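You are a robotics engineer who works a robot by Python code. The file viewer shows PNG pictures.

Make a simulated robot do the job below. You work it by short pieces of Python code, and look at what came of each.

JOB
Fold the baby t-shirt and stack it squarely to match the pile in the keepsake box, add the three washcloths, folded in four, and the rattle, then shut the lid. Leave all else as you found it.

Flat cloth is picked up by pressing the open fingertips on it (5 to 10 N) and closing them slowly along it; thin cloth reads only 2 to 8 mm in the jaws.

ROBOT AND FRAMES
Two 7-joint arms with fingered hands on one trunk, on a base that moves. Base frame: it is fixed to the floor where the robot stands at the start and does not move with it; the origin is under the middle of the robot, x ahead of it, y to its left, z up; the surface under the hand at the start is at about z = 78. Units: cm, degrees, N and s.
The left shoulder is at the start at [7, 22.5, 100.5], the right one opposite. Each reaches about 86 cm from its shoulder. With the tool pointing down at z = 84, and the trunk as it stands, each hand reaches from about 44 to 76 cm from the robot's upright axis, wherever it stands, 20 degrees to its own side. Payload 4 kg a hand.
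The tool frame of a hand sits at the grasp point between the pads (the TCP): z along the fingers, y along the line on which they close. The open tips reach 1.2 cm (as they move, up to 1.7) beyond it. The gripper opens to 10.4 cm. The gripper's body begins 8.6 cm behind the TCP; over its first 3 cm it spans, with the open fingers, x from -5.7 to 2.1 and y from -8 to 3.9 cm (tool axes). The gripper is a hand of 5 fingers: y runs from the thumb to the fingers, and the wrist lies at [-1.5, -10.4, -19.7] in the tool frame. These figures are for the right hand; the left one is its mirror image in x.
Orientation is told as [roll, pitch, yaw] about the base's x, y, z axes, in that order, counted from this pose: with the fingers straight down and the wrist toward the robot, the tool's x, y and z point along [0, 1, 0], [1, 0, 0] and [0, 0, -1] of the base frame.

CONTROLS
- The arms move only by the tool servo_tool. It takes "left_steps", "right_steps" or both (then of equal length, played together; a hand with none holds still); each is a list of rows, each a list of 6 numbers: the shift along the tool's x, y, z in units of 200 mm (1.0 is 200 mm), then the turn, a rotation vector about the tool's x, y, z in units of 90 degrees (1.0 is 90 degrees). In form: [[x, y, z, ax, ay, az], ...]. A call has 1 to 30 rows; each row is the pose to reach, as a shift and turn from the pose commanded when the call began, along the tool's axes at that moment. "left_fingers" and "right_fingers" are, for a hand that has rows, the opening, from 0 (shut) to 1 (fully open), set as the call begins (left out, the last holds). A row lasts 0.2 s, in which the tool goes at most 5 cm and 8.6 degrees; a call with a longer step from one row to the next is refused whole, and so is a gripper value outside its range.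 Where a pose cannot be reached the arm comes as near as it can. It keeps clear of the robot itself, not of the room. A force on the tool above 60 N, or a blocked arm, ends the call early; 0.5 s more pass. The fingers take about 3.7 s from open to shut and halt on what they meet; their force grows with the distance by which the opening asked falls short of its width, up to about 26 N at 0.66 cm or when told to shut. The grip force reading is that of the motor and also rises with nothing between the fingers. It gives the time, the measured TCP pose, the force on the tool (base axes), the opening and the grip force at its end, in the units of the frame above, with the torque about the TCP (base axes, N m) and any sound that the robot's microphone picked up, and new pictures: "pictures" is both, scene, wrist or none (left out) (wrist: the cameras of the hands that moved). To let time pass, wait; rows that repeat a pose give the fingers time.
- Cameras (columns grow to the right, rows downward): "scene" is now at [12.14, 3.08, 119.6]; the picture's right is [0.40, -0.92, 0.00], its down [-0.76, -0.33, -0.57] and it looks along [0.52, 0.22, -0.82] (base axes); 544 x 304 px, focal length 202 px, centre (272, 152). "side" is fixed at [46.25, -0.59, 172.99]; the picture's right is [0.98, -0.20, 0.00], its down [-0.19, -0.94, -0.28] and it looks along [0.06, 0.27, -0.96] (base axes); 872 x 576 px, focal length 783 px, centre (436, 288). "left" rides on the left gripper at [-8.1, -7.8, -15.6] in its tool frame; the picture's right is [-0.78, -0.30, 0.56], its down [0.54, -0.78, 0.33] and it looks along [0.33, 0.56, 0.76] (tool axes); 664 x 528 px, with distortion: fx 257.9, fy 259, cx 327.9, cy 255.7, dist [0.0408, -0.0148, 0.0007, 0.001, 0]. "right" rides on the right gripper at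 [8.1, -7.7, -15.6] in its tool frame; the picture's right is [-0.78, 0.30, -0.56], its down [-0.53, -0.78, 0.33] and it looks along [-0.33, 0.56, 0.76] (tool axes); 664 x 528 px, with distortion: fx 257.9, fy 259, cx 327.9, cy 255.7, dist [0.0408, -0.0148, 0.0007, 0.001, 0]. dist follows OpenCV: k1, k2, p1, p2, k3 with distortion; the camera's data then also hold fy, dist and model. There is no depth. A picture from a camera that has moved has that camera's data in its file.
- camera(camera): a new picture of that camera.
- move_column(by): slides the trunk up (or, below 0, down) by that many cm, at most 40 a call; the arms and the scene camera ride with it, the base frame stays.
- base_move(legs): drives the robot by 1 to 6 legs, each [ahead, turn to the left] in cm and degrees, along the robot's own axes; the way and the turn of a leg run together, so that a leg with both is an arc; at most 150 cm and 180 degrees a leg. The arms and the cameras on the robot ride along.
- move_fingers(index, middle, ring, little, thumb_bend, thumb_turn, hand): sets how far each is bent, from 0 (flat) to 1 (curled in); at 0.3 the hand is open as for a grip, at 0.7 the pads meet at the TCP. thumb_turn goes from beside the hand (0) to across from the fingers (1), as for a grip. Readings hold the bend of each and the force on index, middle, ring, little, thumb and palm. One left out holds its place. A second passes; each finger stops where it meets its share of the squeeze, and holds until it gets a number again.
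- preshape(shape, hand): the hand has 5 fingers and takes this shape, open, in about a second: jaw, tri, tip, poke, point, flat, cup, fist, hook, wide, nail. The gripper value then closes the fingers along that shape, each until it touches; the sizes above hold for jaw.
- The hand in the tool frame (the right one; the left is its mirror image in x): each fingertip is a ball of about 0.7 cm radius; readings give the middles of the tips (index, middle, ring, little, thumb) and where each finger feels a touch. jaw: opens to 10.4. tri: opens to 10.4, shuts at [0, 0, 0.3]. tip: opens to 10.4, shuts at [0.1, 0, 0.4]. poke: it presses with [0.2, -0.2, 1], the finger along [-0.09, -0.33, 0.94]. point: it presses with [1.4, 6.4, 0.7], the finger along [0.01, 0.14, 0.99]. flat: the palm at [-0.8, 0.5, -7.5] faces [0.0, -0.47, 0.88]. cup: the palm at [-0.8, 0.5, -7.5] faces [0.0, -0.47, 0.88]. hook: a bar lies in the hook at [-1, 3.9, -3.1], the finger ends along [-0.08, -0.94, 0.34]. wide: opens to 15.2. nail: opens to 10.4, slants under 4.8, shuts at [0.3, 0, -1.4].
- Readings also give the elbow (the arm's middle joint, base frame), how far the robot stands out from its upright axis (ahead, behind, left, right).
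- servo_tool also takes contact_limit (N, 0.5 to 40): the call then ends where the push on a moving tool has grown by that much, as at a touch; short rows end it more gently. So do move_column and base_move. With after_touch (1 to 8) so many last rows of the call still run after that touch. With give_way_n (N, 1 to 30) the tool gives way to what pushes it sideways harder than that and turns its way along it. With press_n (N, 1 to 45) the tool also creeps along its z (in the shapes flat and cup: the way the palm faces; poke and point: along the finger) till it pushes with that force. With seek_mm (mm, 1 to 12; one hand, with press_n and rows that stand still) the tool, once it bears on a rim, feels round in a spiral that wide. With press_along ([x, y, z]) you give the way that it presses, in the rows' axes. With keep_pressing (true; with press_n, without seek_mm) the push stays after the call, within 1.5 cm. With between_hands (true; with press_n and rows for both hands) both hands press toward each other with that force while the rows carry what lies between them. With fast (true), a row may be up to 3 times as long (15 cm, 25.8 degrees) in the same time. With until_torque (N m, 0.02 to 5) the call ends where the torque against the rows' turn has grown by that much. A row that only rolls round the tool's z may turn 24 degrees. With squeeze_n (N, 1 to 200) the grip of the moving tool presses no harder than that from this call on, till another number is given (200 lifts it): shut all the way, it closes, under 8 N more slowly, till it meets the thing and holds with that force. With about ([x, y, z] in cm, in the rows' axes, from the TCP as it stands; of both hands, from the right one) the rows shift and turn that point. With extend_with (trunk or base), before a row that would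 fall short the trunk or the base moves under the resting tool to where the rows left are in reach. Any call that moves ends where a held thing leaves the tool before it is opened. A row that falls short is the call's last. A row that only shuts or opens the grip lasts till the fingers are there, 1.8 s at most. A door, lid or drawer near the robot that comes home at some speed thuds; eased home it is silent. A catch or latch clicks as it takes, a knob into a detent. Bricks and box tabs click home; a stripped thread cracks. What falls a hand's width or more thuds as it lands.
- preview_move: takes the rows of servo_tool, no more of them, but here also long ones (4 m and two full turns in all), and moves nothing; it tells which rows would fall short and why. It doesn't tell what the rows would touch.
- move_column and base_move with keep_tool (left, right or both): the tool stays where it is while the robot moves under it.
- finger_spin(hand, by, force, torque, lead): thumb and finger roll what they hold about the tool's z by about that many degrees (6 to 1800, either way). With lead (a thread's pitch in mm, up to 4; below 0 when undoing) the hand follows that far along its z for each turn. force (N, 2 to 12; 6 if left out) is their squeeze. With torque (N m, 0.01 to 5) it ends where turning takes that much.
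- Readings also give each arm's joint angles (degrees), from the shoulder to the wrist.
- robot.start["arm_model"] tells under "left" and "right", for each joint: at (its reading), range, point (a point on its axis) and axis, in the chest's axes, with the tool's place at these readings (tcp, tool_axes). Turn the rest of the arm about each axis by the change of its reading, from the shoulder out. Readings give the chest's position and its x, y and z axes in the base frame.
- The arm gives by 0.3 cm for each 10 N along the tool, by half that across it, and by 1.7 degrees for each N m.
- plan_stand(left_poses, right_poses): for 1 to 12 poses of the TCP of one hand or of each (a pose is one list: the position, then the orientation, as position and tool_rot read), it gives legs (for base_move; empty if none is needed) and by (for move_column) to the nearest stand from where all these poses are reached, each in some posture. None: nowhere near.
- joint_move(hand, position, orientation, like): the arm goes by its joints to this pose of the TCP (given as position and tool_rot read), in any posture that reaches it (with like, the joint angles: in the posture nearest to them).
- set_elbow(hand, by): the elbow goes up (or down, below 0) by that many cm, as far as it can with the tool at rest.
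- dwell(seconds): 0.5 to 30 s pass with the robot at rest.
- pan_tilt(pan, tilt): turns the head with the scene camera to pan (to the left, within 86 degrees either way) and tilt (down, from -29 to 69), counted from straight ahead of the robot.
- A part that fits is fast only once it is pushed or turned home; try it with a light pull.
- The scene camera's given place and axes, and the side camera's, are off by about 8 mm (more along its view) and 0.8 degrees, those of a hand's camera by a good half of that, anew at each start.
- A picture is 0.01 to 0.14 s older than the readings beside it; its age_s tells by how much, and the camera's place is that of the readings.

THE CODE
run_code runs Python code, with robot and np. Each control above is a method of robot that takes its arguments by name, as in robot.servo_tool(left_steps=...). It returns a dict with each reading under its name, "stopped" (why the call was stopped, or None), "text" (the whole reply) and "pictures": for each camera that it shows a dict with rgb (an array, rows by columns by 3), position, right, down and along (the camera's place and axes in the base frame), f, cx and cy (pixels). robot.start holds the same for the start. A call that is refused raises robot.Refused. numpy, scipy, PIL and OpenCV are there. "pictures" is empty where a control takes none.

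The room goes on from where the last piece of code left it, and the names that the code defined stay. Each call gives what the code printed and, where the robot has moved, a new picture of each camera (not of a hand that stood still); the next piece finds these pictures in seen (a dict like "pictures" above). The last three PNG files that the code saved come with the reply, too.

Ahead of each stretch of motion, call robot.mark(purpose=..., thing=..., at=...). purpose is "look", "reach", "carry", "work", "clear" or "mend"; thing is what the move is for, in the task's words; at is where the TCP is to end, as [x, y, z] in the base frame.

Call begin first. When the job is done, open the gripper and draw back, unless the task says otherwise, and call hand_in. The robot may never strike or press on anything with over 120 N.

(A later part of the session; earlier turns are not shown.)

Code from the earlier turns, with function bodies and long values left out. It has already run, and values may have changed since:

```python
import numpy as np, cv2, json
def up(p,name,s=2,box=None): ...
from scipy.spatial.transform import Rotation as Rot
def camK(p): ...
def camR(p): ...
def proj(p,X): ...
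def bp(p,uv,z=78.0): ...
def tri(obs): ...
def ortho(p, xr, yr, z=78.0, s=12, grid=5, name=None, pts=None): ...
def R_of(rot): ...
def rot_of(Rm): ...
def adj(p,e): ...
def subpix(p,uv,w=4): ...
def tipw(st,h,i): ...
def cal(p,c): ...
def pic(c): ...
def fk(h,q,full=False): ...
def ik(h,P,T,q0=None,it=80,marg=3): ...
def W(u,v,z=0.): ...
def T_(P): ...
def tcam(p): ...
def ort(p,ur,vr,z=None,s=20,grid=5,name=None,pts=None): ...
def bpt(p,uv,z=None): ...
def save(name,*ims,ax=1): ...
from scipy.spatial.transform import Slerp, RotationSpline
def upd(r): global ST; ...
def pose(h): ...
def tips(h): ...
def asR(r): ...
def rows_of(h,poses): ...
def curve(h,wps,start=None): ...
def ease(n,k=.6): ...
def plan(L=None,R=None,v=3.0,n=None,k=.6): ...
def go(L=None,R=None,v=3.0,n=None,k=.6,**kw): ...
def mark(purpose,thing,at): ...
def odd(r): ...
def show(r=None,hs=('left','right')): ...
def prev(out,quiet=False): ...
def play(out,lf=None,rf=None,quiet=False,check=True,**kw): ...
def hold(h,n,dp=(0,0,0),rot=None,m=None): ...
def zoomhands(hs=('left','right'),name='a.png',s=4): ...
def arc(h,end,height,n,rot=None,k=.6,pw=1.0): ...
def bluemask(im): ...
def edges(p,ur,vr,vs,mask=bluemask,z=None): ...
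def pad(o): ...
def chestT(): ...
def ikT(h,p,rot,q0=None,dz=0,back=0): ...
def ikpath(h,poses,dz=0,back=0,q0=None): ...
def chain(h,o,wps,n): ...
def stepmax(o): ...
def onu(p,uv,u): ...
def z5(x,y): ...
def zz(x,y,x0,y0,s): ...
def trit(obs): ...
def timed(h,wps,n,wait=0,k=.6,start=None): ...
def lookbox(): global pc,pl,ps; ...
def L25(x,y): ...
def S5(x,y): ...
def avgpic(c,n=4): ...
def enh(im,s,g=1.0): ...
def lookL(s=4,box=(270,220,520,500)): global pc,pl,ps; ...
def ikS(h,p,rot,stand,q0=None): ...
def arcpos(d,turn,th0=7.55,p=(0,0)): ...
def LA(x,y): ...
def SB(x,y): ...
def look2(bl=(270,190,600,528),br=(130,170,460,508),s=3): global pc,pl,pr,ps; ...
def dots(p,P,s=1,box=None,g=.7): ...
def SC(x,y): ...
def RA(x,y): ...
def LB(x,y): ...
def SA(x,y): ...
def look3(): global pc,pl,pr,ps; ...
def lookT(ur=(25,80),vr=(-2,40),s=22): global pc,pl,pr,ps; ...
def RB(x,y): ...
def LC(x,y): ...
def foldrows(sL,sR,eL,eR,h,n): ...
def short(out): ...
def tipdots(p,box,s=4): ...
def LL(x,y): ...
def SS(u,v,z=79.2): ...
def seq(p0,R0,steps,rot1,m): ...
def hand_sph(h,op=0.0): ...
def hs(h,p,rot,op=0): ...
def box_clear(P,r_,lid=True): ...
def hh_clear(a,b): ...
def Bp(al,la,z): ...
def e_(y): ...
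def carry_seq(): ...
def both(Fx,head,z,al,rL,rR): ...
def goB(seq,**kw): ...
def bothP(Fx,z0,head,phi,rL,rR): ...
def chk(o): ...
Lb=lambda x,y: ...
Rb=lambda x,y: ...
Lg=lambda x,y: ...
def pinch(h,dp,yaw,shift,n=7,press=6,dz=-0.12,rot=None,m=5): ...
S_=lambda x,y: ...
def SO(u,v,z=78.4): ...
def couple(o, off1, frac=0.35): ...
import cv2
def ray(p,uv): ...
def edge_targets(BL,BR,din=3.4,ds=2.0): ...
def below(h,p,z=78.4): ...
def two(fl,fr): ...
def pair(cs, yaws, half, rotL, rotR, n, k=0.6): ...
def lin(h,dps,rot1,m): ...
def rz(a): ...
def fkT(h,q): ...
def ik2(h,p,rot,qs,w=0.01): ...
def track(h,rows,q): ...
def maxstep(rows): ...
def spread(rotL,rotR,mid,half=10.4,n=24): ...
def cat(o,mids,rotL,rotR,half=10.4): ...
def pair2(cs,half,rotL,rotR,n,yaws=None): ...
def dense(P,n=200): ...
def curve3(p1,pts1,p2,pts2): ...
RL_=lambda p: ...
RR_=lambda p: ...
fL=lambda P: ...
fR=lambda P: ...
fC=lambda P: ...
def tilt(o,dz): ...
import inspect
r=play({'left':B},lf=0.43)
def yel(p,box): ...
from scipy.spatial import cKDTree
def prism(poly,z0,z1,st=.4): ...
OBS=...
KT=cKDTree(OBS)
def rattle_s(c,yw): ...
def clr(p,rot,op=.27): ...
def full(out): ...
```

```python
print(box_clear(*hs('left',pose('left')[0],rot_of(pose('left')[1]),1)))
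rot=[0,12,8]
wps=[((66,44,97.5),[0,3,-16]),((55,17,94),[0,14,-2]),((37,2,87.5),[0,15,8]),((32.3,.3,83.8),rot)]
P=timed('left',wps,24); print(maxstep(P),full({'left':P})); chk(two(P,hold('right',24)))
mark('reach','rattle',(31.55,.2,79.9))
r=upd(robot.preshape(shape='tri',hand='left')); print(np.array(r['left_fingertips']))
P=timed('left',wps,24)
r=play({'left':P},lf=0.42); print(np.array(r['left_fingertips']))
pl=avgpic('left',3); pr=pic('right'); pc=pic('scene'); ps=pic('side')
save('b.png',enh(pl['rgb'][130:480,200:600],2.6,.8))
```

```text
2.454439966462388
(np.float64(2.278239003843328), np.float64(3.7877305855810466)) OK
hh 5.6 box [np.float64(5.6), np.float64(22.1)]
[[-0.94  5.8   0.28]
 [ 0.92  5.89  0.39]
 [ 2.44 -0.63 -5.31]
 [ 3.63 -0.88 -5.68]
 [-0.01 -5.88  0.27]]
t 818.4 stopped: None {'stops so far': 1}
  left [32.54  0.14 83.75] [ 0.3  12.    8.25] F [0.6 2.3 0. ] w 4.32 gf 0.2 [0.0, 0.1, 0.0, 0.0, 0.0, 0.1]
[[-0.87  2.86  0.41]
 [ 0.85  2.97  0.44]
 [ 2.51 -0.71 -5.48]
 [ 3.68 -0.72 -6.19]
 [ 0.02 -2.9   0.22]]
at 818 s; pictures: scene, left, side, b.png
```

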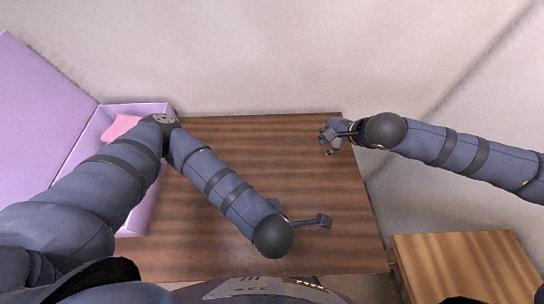

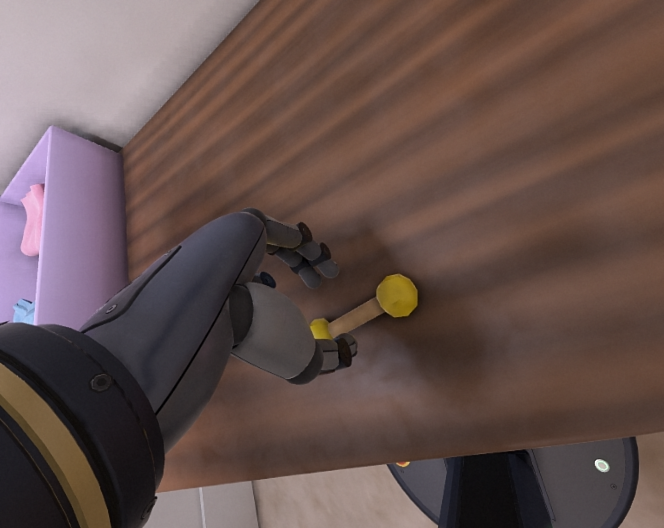

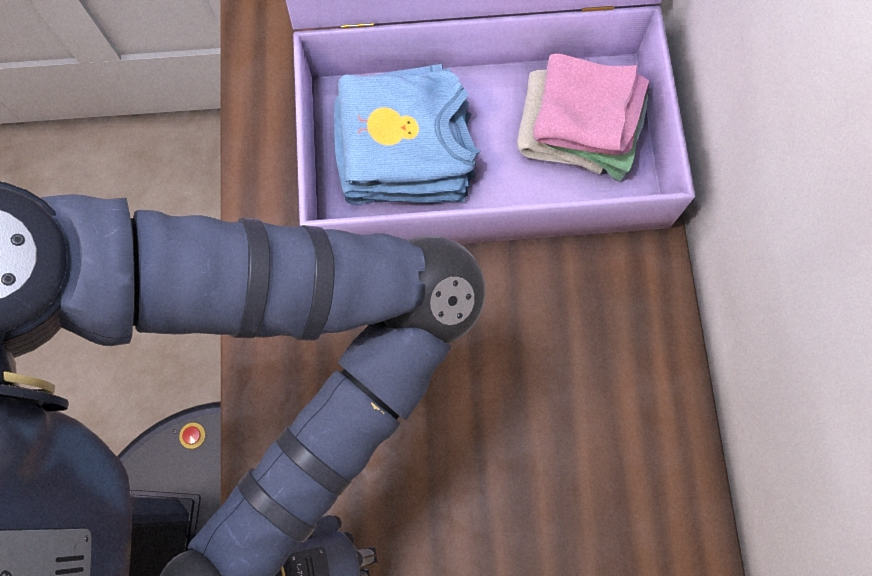

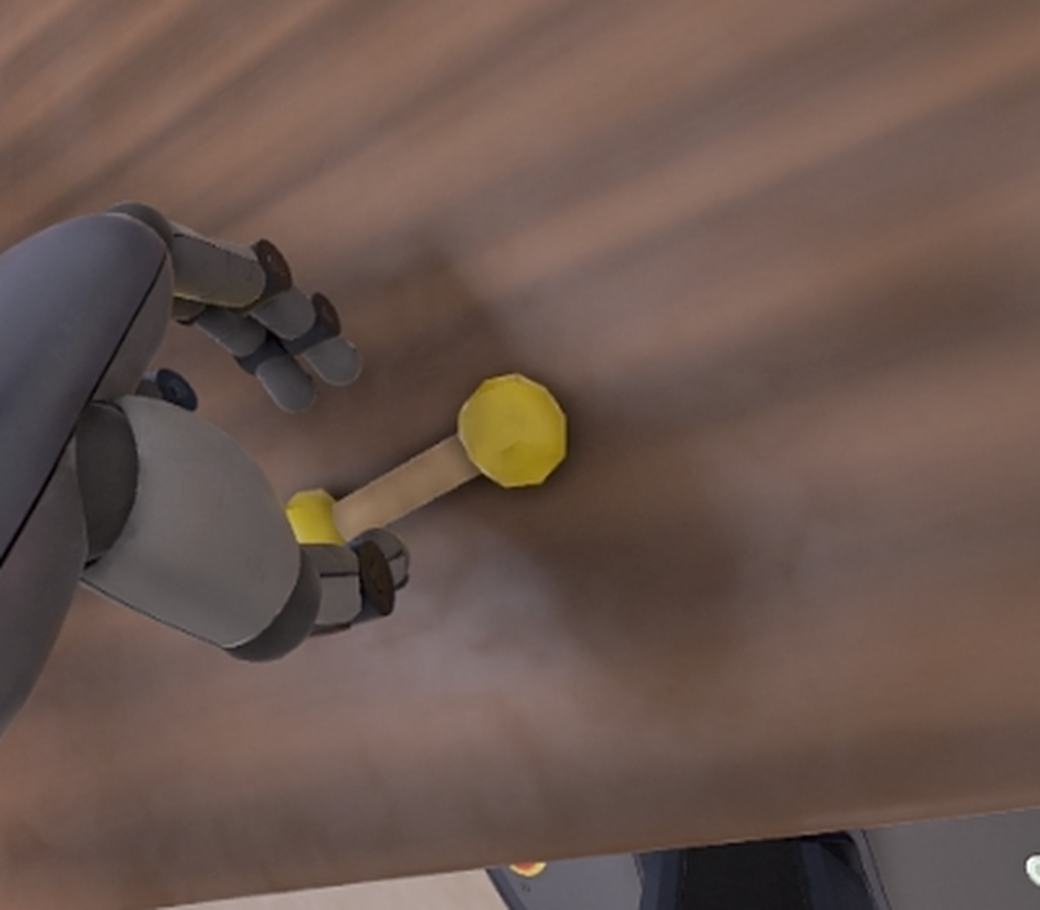

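```python
for uv in [(200+513/2.6,130+430/2.6),(200+308/2.6,130+520/2.6),(200+467/2.6,130+455/2.6),(200+343/2.6,130+520/2.6)]: print(bpt(pl,uv,79.75))
print(tips('left'), T_(r['left_elbow']), r['left_joint angles'])
rot=[0,12,8]
D=timed('left',[((31.75,.3,79.95),rot)],5); print(full({'left':D}))
```

```text
[31.84 -3.78 79.75]
[31.46  4.05 79.75]
[31.62 -2.15 79.75]
[31.06  2.72 79.75]
[[35.35 -0.33 82.75]
 [35.21  1.38 82.71]
 [32.63  2.66 89.27]
 [32.6   3.83 89.97]
 [29.69 -0.26 84.14]] [ 46.43  24.11 108.2 ] [65.3, 11.5, -113.1, 131.2, 38.0, -106.5, 140.0]
OK
at 818 s; pictures: scene, side
```

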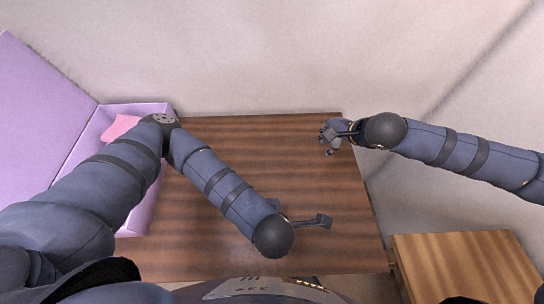

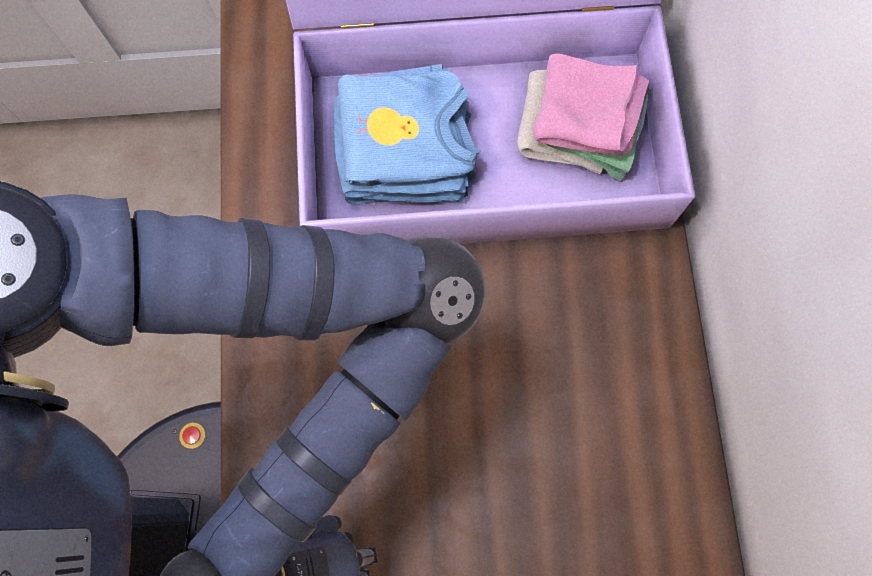

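```python
D=timed('left',[((31.45,.28,79.95),rot)],5)
r=play({'left':D},check=False)
r=play({'left':hold('left',8,(0,0,-.15),m=6)},lf=0,squeeze_n=12,check=False)
print(np.array(r['left_fingertips']),[ (k,r[k]) for k in r if 'touch' in k])
pl=avgpic('left',3); save('b.png',enh(pl['rgb'][130:480,200:600],2.6,.8))
```

```text
t 819.8 stopped: None {'stops so far': 1}
  left [31.39  0.23 79.94] [-0.1  12.2   8.15] F [ 0.69  2.41 -0.3 ] w 4.32 gf 0.1 [0.1, 0.1, 0.0, 0.1, 0.1, 0.0]
t 822.9 stopped: None {'stops so far': 1}
  left [31.44  0.21 79.9 ] [-0.1  12.2   8.15] F [1.06 2.66 2.4 ] w 0.92 gf 12.1 [6.2, 5.3, 0.0, 0.1, 12.0, 0.1]
[[-0.76  1.12  0.48]
 [ 0.91  1.1   0.36]
 [ 2.56 -0.44 -6.53]
 [ 3.66 -0.58 -7.19]
 [ 0.   -1.18  0.25]] [('left_touch', [[-0.77, 0.78, 0.39], [0.86, 0.59, 0.26], None, None, [0.0, -0.72, 0.33]])]
at 823 s; pictures: scene, left, side, b.png
```

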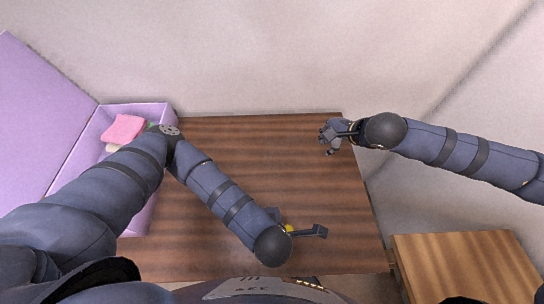

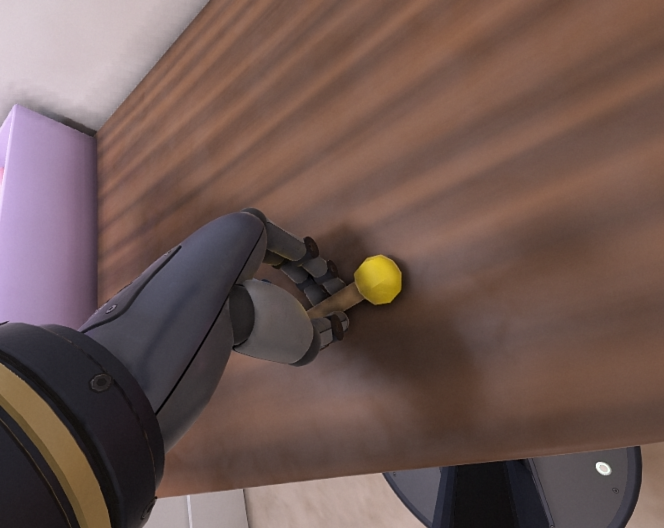

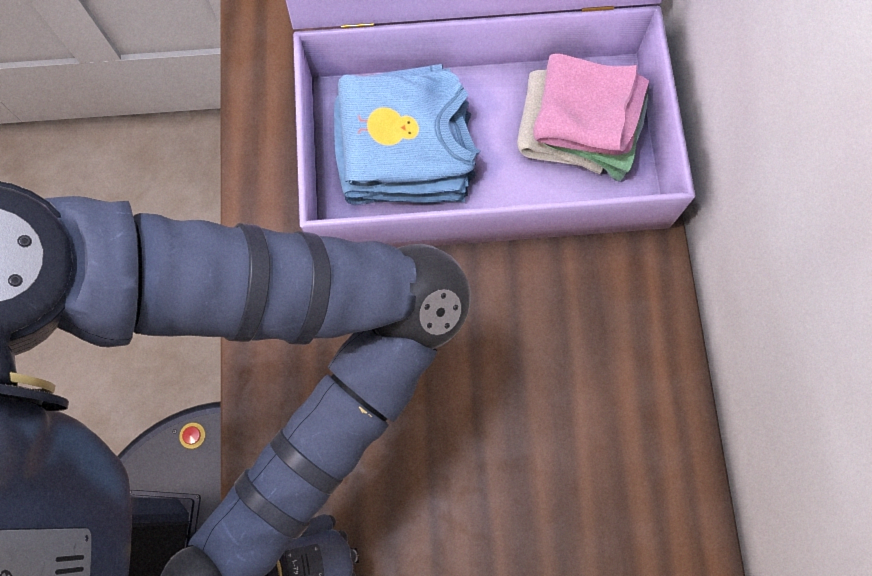

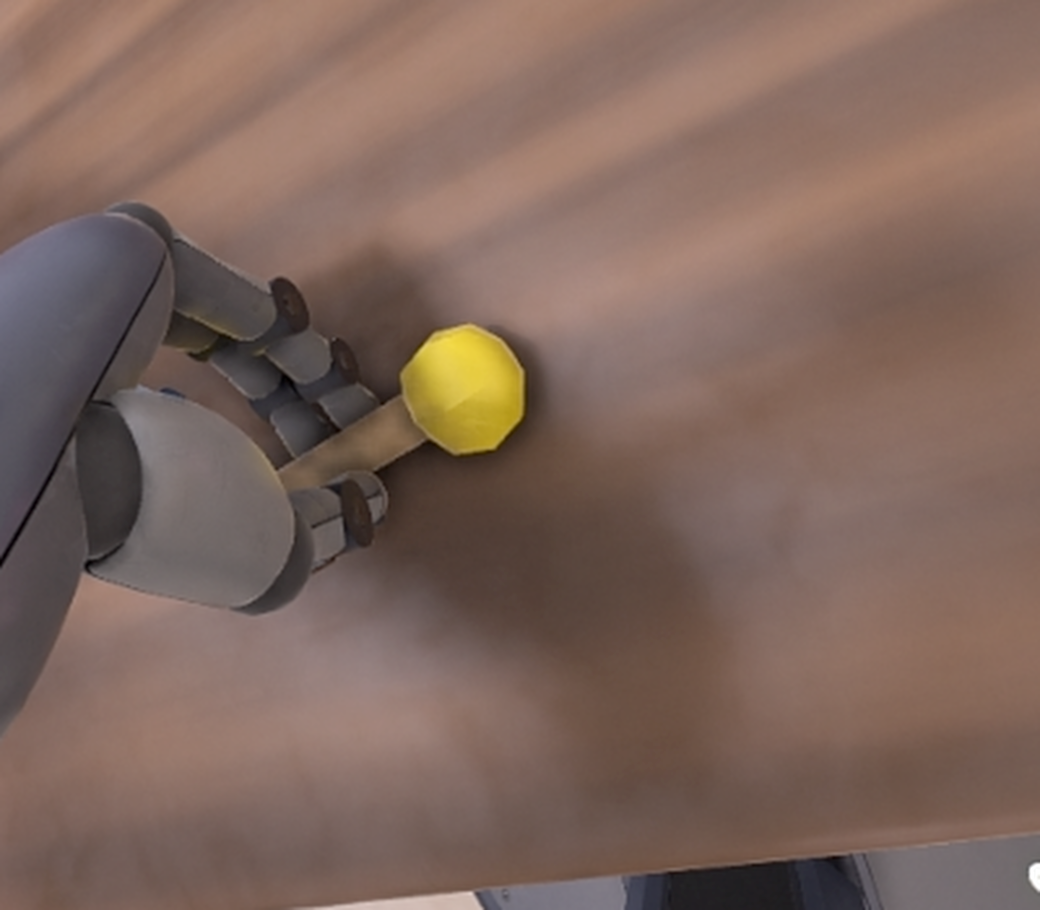

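```python
fin=[0,-12,-78]
wps=[((33.2,1,84),[0,13,5]),((44,7,91),[0,12,-15]),((54.5,27,96.5),[0,2,-50]),((59.3,42.3,95.5),[0,-7,-73]),((60,44.9,89),[0,-10,-78]),((60,44.9,84.5),[0,-11,-78]),((60,44.9,81.6),fin)]
P=timed('left',wps,30); print(maxstep(P),full({'left':P})); chk(two(P,hold('right',30)))
print([clr(a[0],rot_of(a[1]),.1).tolist() for a in P[14:]])
Q=track('left',P,np.array(r['left_joint angles']))
for qq in Q[[15,20,25,29]]:
    t_,R_,el,wr=fkT('left',qq); print(qq.round(),el.round(1),wr.round(1))
print(robot.start['arm_model']['left']['range'])
```

```text
(np.float64(4.906685629405069), np.float64(3.4797656777248562)) OK
hh 8.8 box [np.float64(1.9), np.float64(22.1)]
[[16.6, 22.2, 14.2, 19.7], [14.5, 19.9, 12.1, 17.8], [12.2, 17.4, 10.1, 16.1], [9.8, 15.0, 8.2, 14.4], [7.8, 12.8, 6.8, 13.1], [6.8, 11.3, 6.2, 11.4], [6.7, 10.5, 5.9, 9.7], [6.5, 10.2, 5.7, 8.6], [5.9, 9.4, 5.2, 7.6], [4.4, 7.5, 3.7, 5.3], [3.4, 5.5, 2.8, 3.0], [2.8, 4.5, 2.7, 1.6], [2.2, 3.3, 2.7, 1.2], [1.7, 2.5, 2.7, 1.0], [1.8, 1.8, 2.7, 1.0], [1.8, 1.3, 2.7, 0.7]]
[ 101.   82. -114.  125.   80.  -45.    7.] [ 27.5  54.7 123. ] [ 48.2  32.4 116.6]
[  97.   86. -112.   89.  133.  -57.  -74.] [ 25.6  55.3 122.4] [ 55.5  51.5 114.7]
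[  80.   73. -113.   60.  157.  -68. -110.] [ 31.9  52.7 119.8] [ 58.6  58.7 105.2]
[  66.   66. -107.   49.  164.  -70. -119.] [ 34.1  50.8 116. ] [58.5 59.2 98.7]
[[-66.0, 170.0], [-23.0, 147.0], [-147.0, 147.0], [2.0, 144.0], [-164.0, 164.0], [-115.0, 115.0], [-172.0, 172.0]]
at 823 s; pictures: scene, side
```

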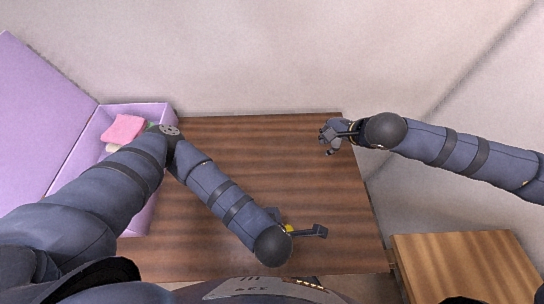

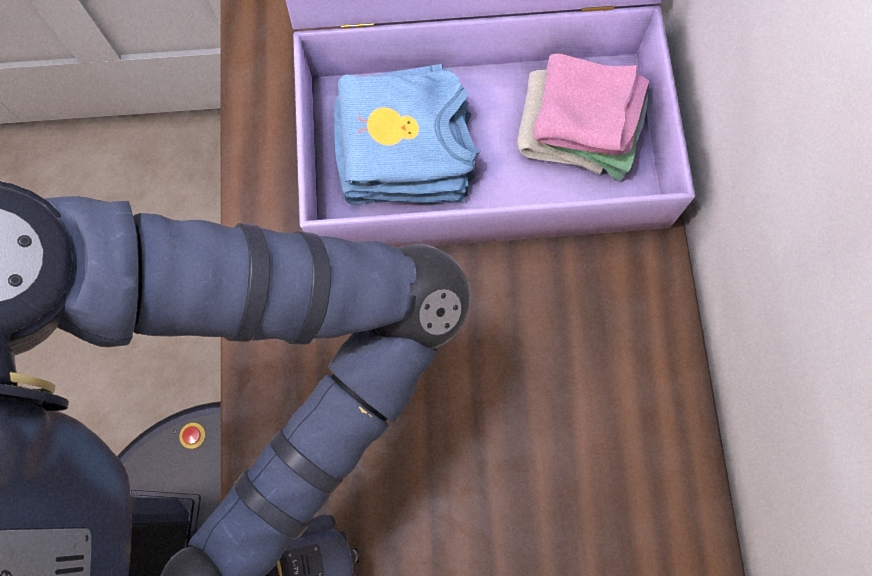

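```python
fin=[0,-10,-77]
wps=[((33.2,1,84),[0,13,5]),((44,7,91),[0,12,-15]),((54.5,27,96.5),[0,2,-50]),((59.3,42.3,95.5),[0,-7,-73]),((60,44.9,89.5),[0,-9,-77]),((60,44.9,84.5),fin)]
P=timed('left',wps,30); print(maxstep(P),full({'left':P}))
mark('carry','rattle',(60,44.9,81.2))
r=play({'left':P})
print(r['left_joint angles'],T_(r['left_elbow']),r['left_touch'])
pl=avgpic('left',3); ps=pic('side'); pc=pic('scene'); save('b.png',enh(pl['rgb'][100:528,150:600],2.2,.8),enh(ps['rgb'][0:280,400:720],3,.8))
```

```text
(np.float64(4.7131281971668155), np.float64(3.236939337986488)) OK
t 829.3 stopped: None {'stops so far': 1}
  left [60.   44.91 84.37] [  0.1   -9.8  -77.05] F [1.14 1.26 0.2 ] w 0.95 gf 11.7 [6.5, 5.2, 0.0, 0.0, 11.8, 0.0]
[66.4, 71.5, -98.9, 57.0, 153.7, -67.2, -110.9] [ 32.01  52.26 117.3 ] [[-0.84, 0.45, 0.29], [0.78, 0.63, 0.28], None, None, [-0.06, -0.79, 0.26]]
at 829 s; pictures: scene, left, side, b.png
```

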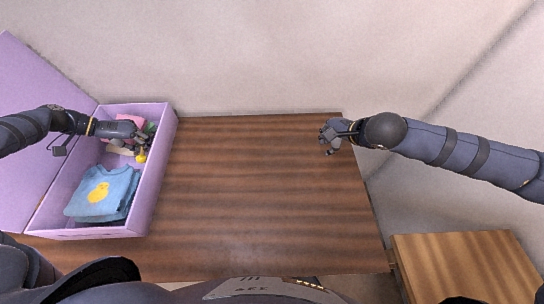

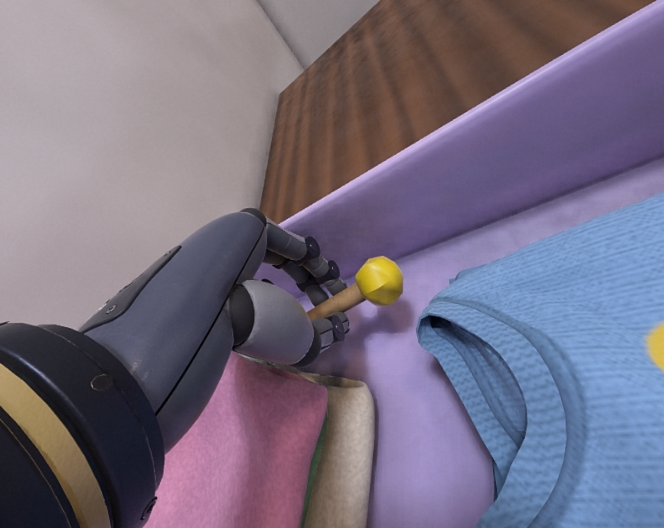

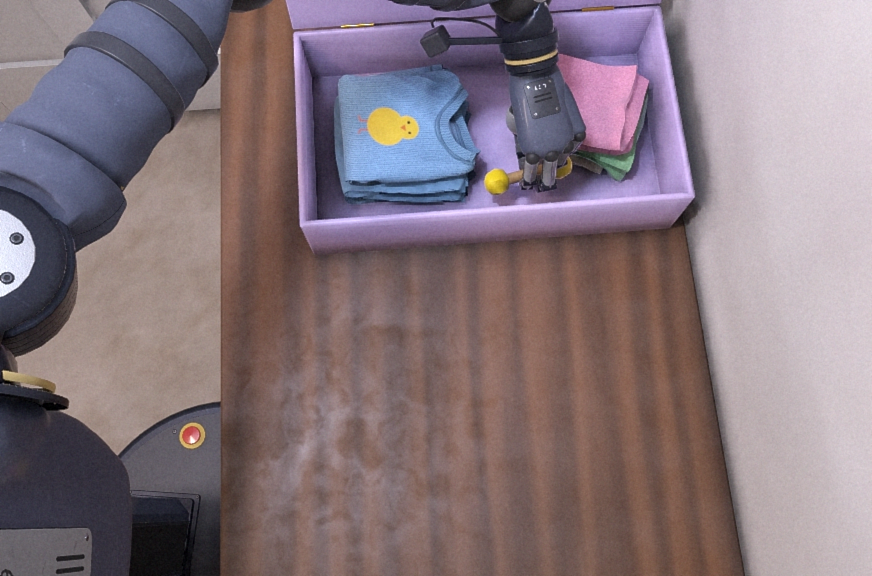

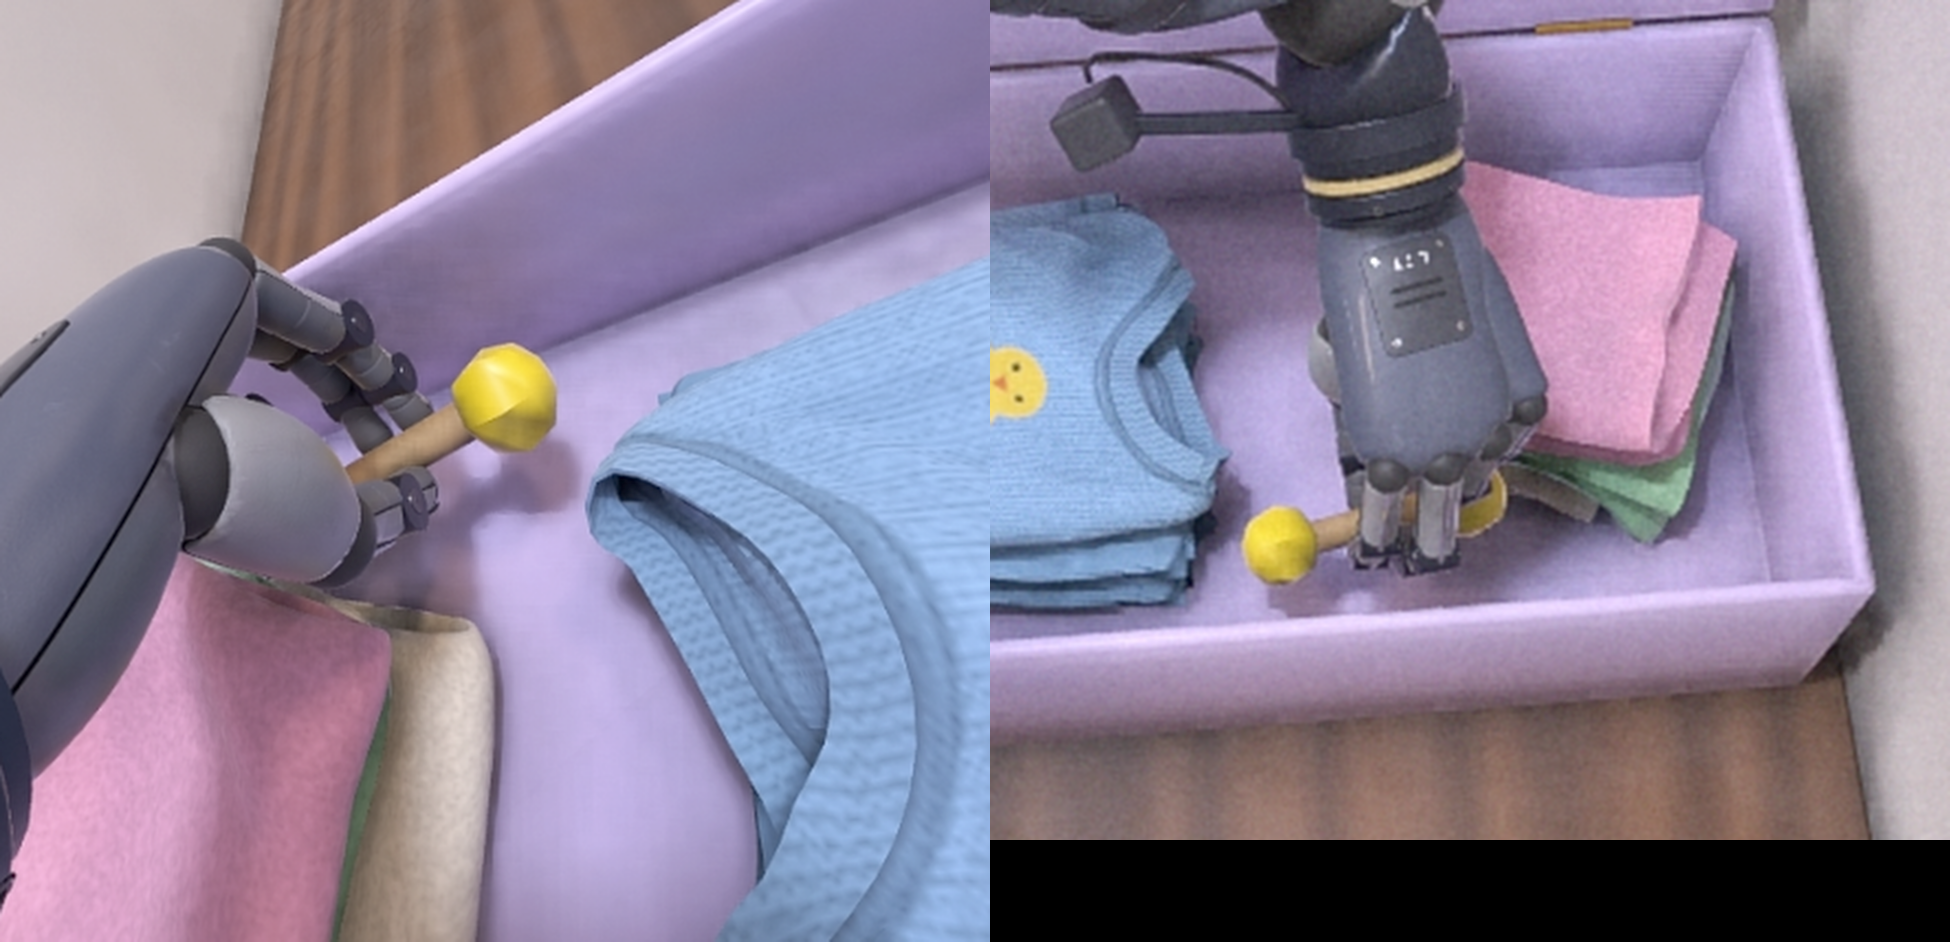

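```python
D=hold('left',8,(-.1,-.3,-4.0))
print(full({'left':D}))
r=play({'left':D},contact_limit=5)
print(r['left_touch'],r['text'][-400:])
pl=avgpic('left',3); ps=pic('side'); pc=pic('scene'); save('b.png',enh(pl['rgb'][100:528,150:600],2.2,.8),enh(ps['rgb'][0:280,400:720],3,.8))
```

```text
OK
t 831.7 stopped: stopped in row 8 (left hand): the force on the tool changed by as much as was asked; the commanded pose now lies on the row's line, as far along as the tool got {'stops so far': 1, 'stopped in row 8 (left hand)': "the force on the tool changed by as much as was asked; the commanded pose now lies on the row's line, as far along as the tool got"}
  left [59.96 44.62 80.82] [  0.1  -10.2  -77.05] F [0.61 1.49 1.9 ] w 0.99 gf 12.2 [6.7, 5.6, 0.0, 0.0, 12.3, 0.1]
[[-0.9, 0.6, 0.29], [0.82, 0.6, 0.27], None, None, [-0.08, -0.82, 0.27]] x, y, heading: [6.89, 1.25, -15.4]
stands out: [55.0, 27.0, 69.0, 54.0]
chest position: [6.88, 1.21, 122.56]
chest axes: [[0.9638, -0.2665, 0.0002], [0.2665, 0.9638, 0.0001], [-0.0002, 0.0, 1.0]]
head pan, tilt: [5.0, 58.0]
stops so far: 1
stopped in row 8 (left hand): the force on the tool changed by as much as was asked; the commanded pose now lies on the row's line, as far along as the tool got
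at 832 s; pictures: scene, left, side, b.png
```

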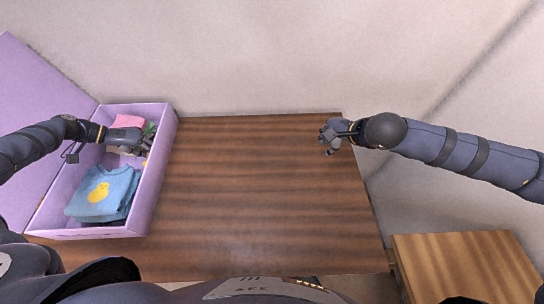

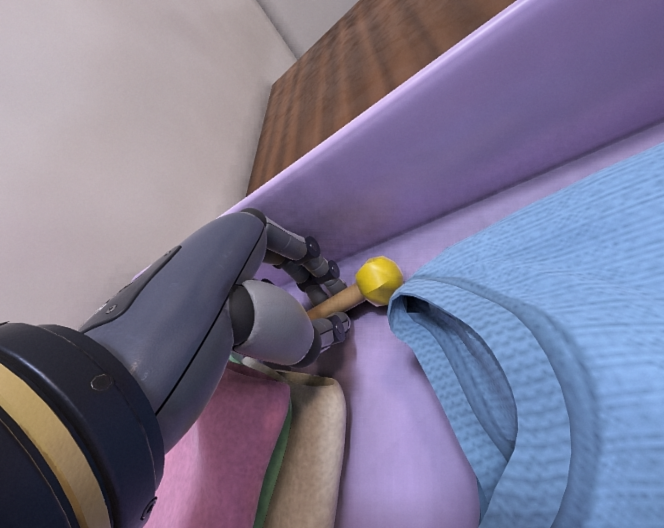

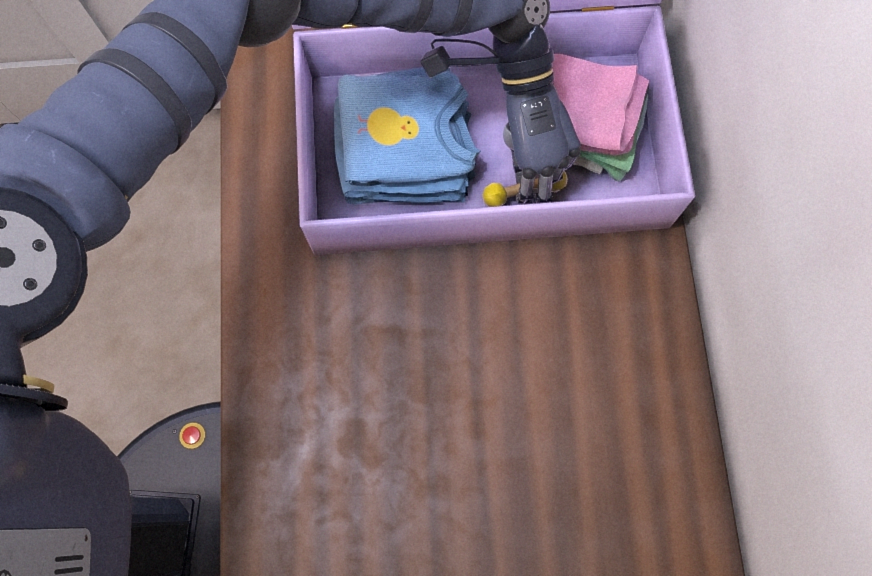

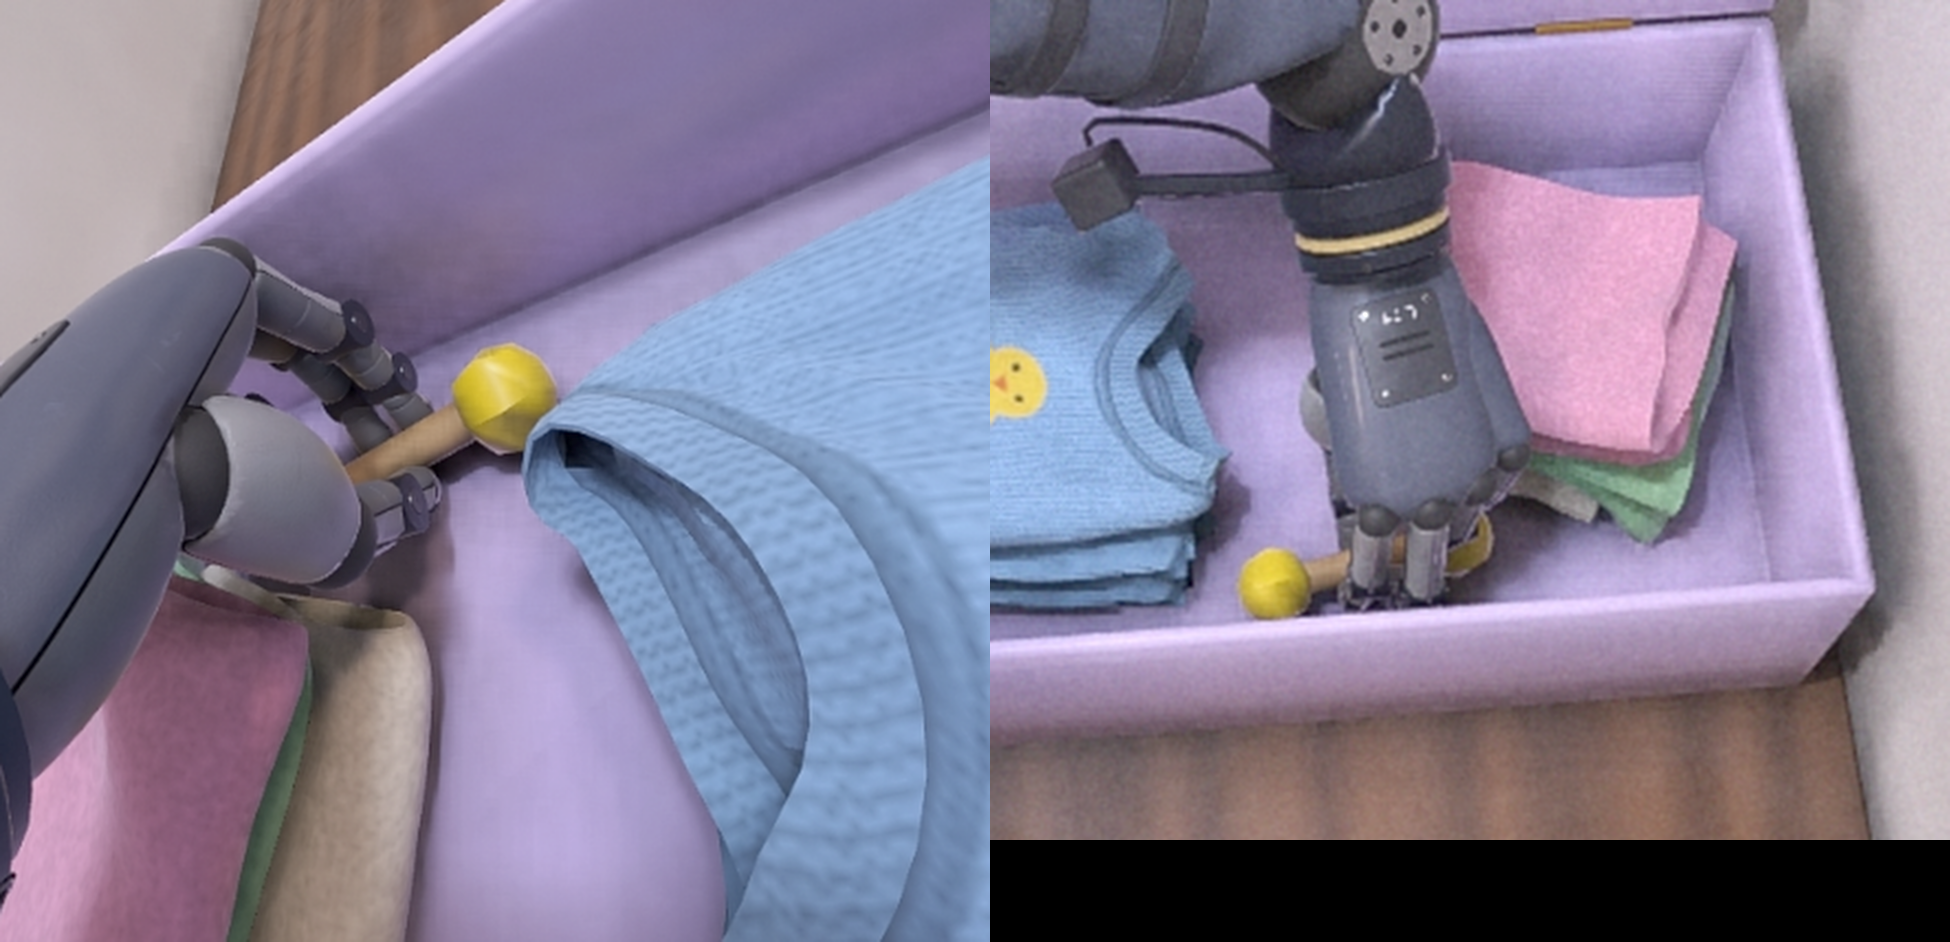

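```python
HV,HZ=64.6,88.2
def dl(a): a=np.radians(a); return np.array([0,-np.cos(a),np.sin(a)])
def nl(a): a=np.radians(a); return np.array([0,np.sin(a),np.cos(a)])
def lidpt(u,a,rad,off=0): return np.array([u,HV,HZ])+rad*dl(a)+off*nl(a)
def Rlid(b,g,sgn):
    y=sgn*nl(b); g=np.radians(g); z=-np.cos(g)*dl(b)+np.sin(g)*np.array([1.,0,0]); return np.c_[np.cross(y,z),y,z]
p0,R0=pose('left')
def route(u,g,sgn,b0,b1):
    Ra=Rlid(b0,g,sgn); sl=Slerp([0,1],Rot.from_matrix([R0,Ra]))
    rows=[(p0+[0,0,6],R0),(p0+[0,0,13],R0)]
    top=lidpt(u,99,32)
    for t in (.2,.4,.6,.8): rows.append(((1-t)*(p0+[0,0,13])+t*top+[0,-7*np.sin(np.pi*t),2*np.sin(np.pi*t)],sl(t).as_matrix()))
    rows.append((top,Ra))
    for a in np.linspace(99,1,15): rows.append((lidpt(u,a,26),Rlid(b1+(b0-b1)*a/99,g,sgn)))
    return rows
for sgn in (-1,1):
  for u in (42,52):
    for g in (0,25):
        rows=route(u,g,sgn,80,28)
        print(sgn,u,g,rot_of(rows[7][1]).round(),rot_of(rows[-1][1]).round(),full({'left':rows})[:230])
```

```text
-1 42 0 [  0.  10. -90.] [  0.  61. -90.] OK
-1 42 25 [ 25.  10. -90.] [ 25.  61. -90.] left hand would fall short: row 18, 19, 20, 21, 22 (row 18: joint 4 at its end (1 is at the shoulder); short by 2.9 cm and 3.0 degrees; another posture of the arm reaches the last pose; with extend_with the robot looks for a place
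-1 52 0 [  0.  10. -90.] [  0.  61. -90.] left hand would fall short: row 7, 8 (row 7: joint 3, 6 at its end (1 is at the shoulder); short by 6.6 cm and 3.0 degrees; another posture of the arm reaches the last pose; with extend_with the robot looks for a place from which 
-1 52 25 [ 25.  10. -90.] [ 25.  61. -90.] OK
1 42 0 [  0. -10.  90.] [  0. -61.  90.] left hand would fall short: row 16, 17, 18, 19, 20, 21, 22 (row 16: joint 4, 6, 7 at its end (1 is at the shoulder); short by 1.0 cm and 1.0 degrees; another posture of the arm reaches the last pose; with extend_with the robot loo
1 42 25 [-25. -10.  90.] [-25. -61.  90.] left hand would fall short: row 12, 13, 14, 15, 16, 17, 18, 19, 20, 21, 22 (row 12: joint 4 at its end (1 is at the shoulder); short by 1.5 cm and 2.0 degrees; another posture of the arm reaches the last pose; with extend_with the
1 52 0 [  0. -10.  90.] [  0. -61.  90.] left hand would fall short: row 18, 19, 20, 21, 22 (row 18: joint 2, 6, 7 at its end (1 is at the shoulder); short by 1.0 cm and 1.0 degrees; another posture of the arm reaches the last pose; with extend_with the robot looks for a
1 52 25 [-25. -10.  90.] [-25. -61.  90.] OK
at 832 s; pictures: scene, side
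```

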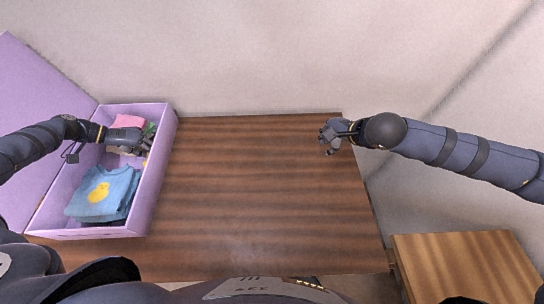

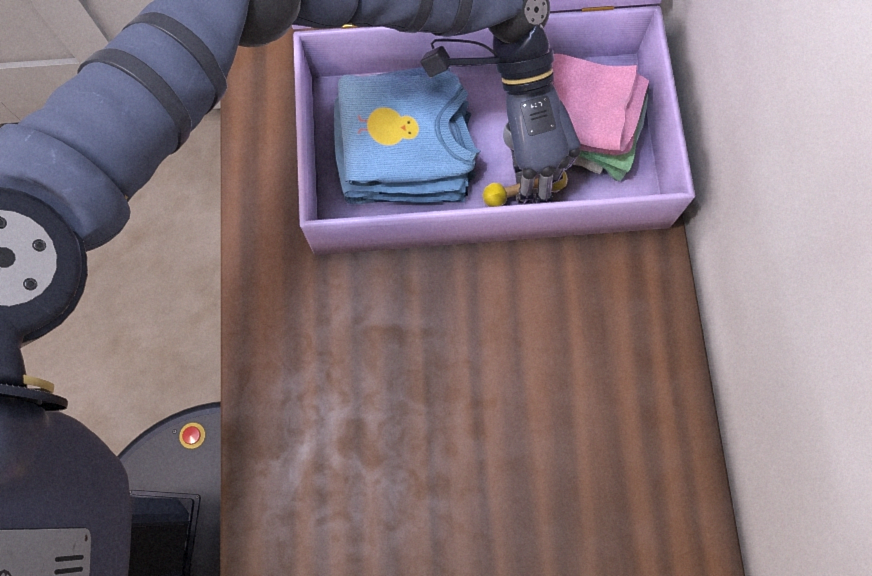

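```python
pc=avgpic('scene',5)
C=[(78.3,68.5,115.2),(78.3,64.6,88.2),(32.4,64.6,88.2),(32.4,38.6,88.2),(78.3,38.6,88.2),(32.4,65.6,95),(78.3,66.5,101.5)]
save('a.png',dots(pc,C,4,(0,10,200,260)))
C=[(78.3,64.6,88.2),(32.4,64.6,88.2),(32.4,38.6,88.2),(78.3,38.6,88.2),(32.4,65,91)]
save('b.png',dots(ps,C,2.5,(260,0,720,280)))
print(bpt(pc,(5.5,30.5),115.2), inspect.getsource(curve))
```

```text
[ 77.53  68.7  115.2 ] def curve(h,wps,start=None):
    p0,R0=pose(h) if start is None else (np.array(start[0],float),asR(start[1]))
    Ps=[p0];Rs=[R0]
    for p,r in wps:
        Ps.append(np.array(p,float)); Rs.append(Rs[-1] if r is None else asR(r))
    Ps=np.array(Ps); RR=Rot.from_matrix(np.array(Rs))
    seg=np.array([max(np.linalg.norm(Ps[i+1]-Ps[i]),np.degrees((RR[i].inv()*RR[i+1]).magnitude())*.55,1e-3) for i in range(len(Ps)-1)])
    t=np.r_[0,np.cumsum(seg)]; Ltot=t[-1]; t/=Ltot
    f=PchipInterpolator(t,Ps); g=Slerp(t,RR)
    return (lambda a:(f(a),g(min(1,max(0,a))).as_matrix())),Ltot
at 832 s; pictures: a.png, b.png
```

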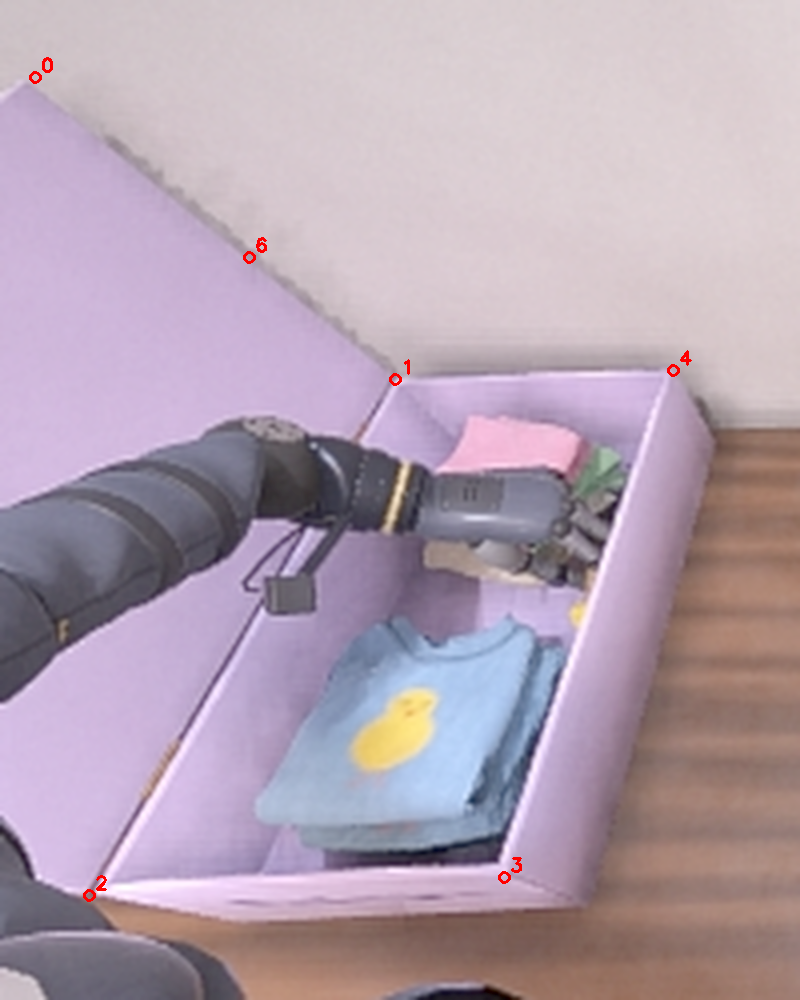

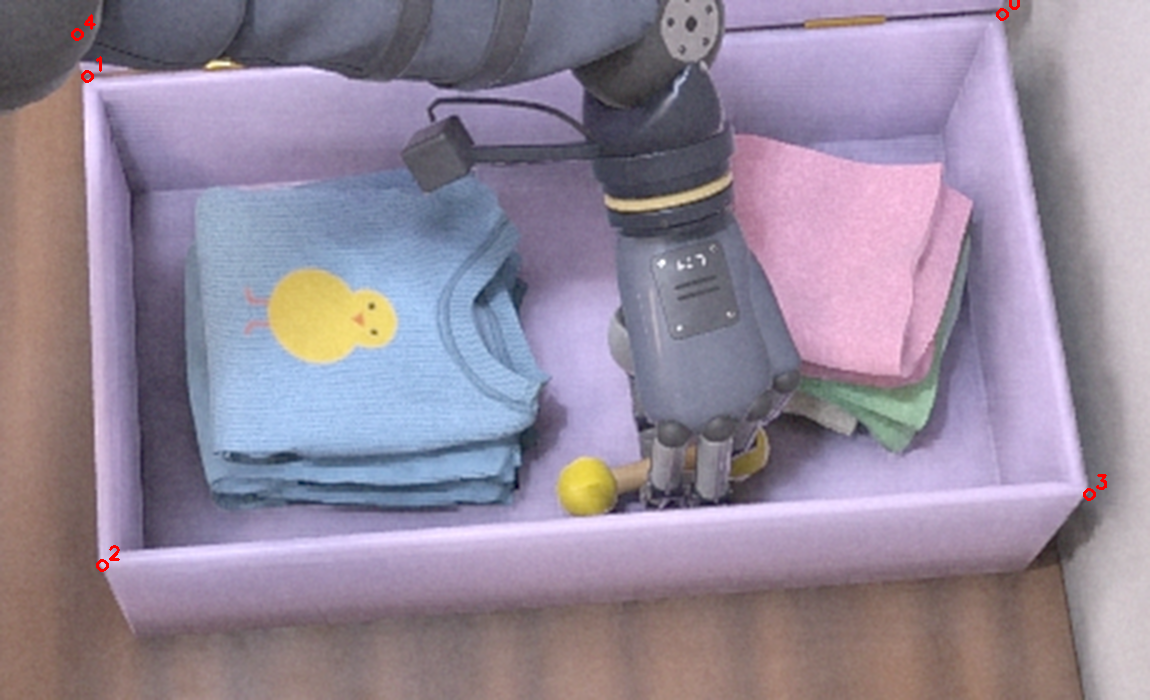

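```python
def lid_clear(P_,r_,a=99,L=27.3,th=1.2):
    X=P_-np.array([0,HV,HZ]); c=np.c_[X[:,0],X@dl(a),X@nl(a)]
    lo=np.array([32.2,0,-.3]); hi=np.array([78.3,L,th])
    return (np.linalg.norm(np.maximum(np.maximum(lo-c,c-hi),0),axis=1)-r_).min()
U,G=48,15
Ra=Rlid(84,G,-1); top=lidpt(U,99,31.5,.4); print(top,rot_of(Ra))
p0,R0=pose('left')
REL=[(p0+[0,0,z],R0) for z in (0,.05,.2,.7,1.8,3.4,5.5)]
wps=[((59.3,45.6,95),[1,-7,-78]),((54,53,112),[7,2,-84]),((50,62,120),[12,6,-88]),(top,Ra)]
def UPath(start):
    c,_=curve('left',wps,start); s=np.linspace(0,1,19)[1:]
    return [c(1-(1-x)**1.45) if x>.0 else c(0) for x in s]
UP=UPath(REL[-1]); print(maxstep(REL+UP),[round(float(np.linalg.norm(a[0]-b[0])),1) for a,b in zip(UP,[REL[-1]]+UP)])
print([round(float(min(lid_clear(*hs('left',a[0],rot_of(a[1]),.45)),box_clear(*hs('left',a[0],rot_of(a[1]),.3),lid=False))),1) for a in REL+UP])
arc=[(lidpt(U,a,26),Rlid(28+(84-28)*a/99,G,-1)) for a in np.linspace(99,1,12)]
print(full({'left':REL[-1:]+UP[::2]+[UP[-1]]+arc}))
```

```text
[ 48.    69.92 119.25] [ 15.   6. -90.]
(np.float64(2.269055108199635), np.float64(3.9615637665284864)) [4.0, 3.8, 3.6, 3.6, 3.6, 3.5, 3.3, 3.0, 3.1, 3.1, 2.9, 2.4, 2.0, 2.0, 1.9, 1.7, 1.4, 0.8]
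[0.8, 0.8, 0.8, 0.8, 0.8, 0.8, 1.4, 2.8, 5.4, 5.9, 6.4, 7.8, 9.6, 10.8, 9.8, 8.6, 7.9, 6.9, 5.9, 4.9, 4.2, 4.0, 4.1, 3.4, 2.8]
OK
at 832 s; pictures: scene, side
```

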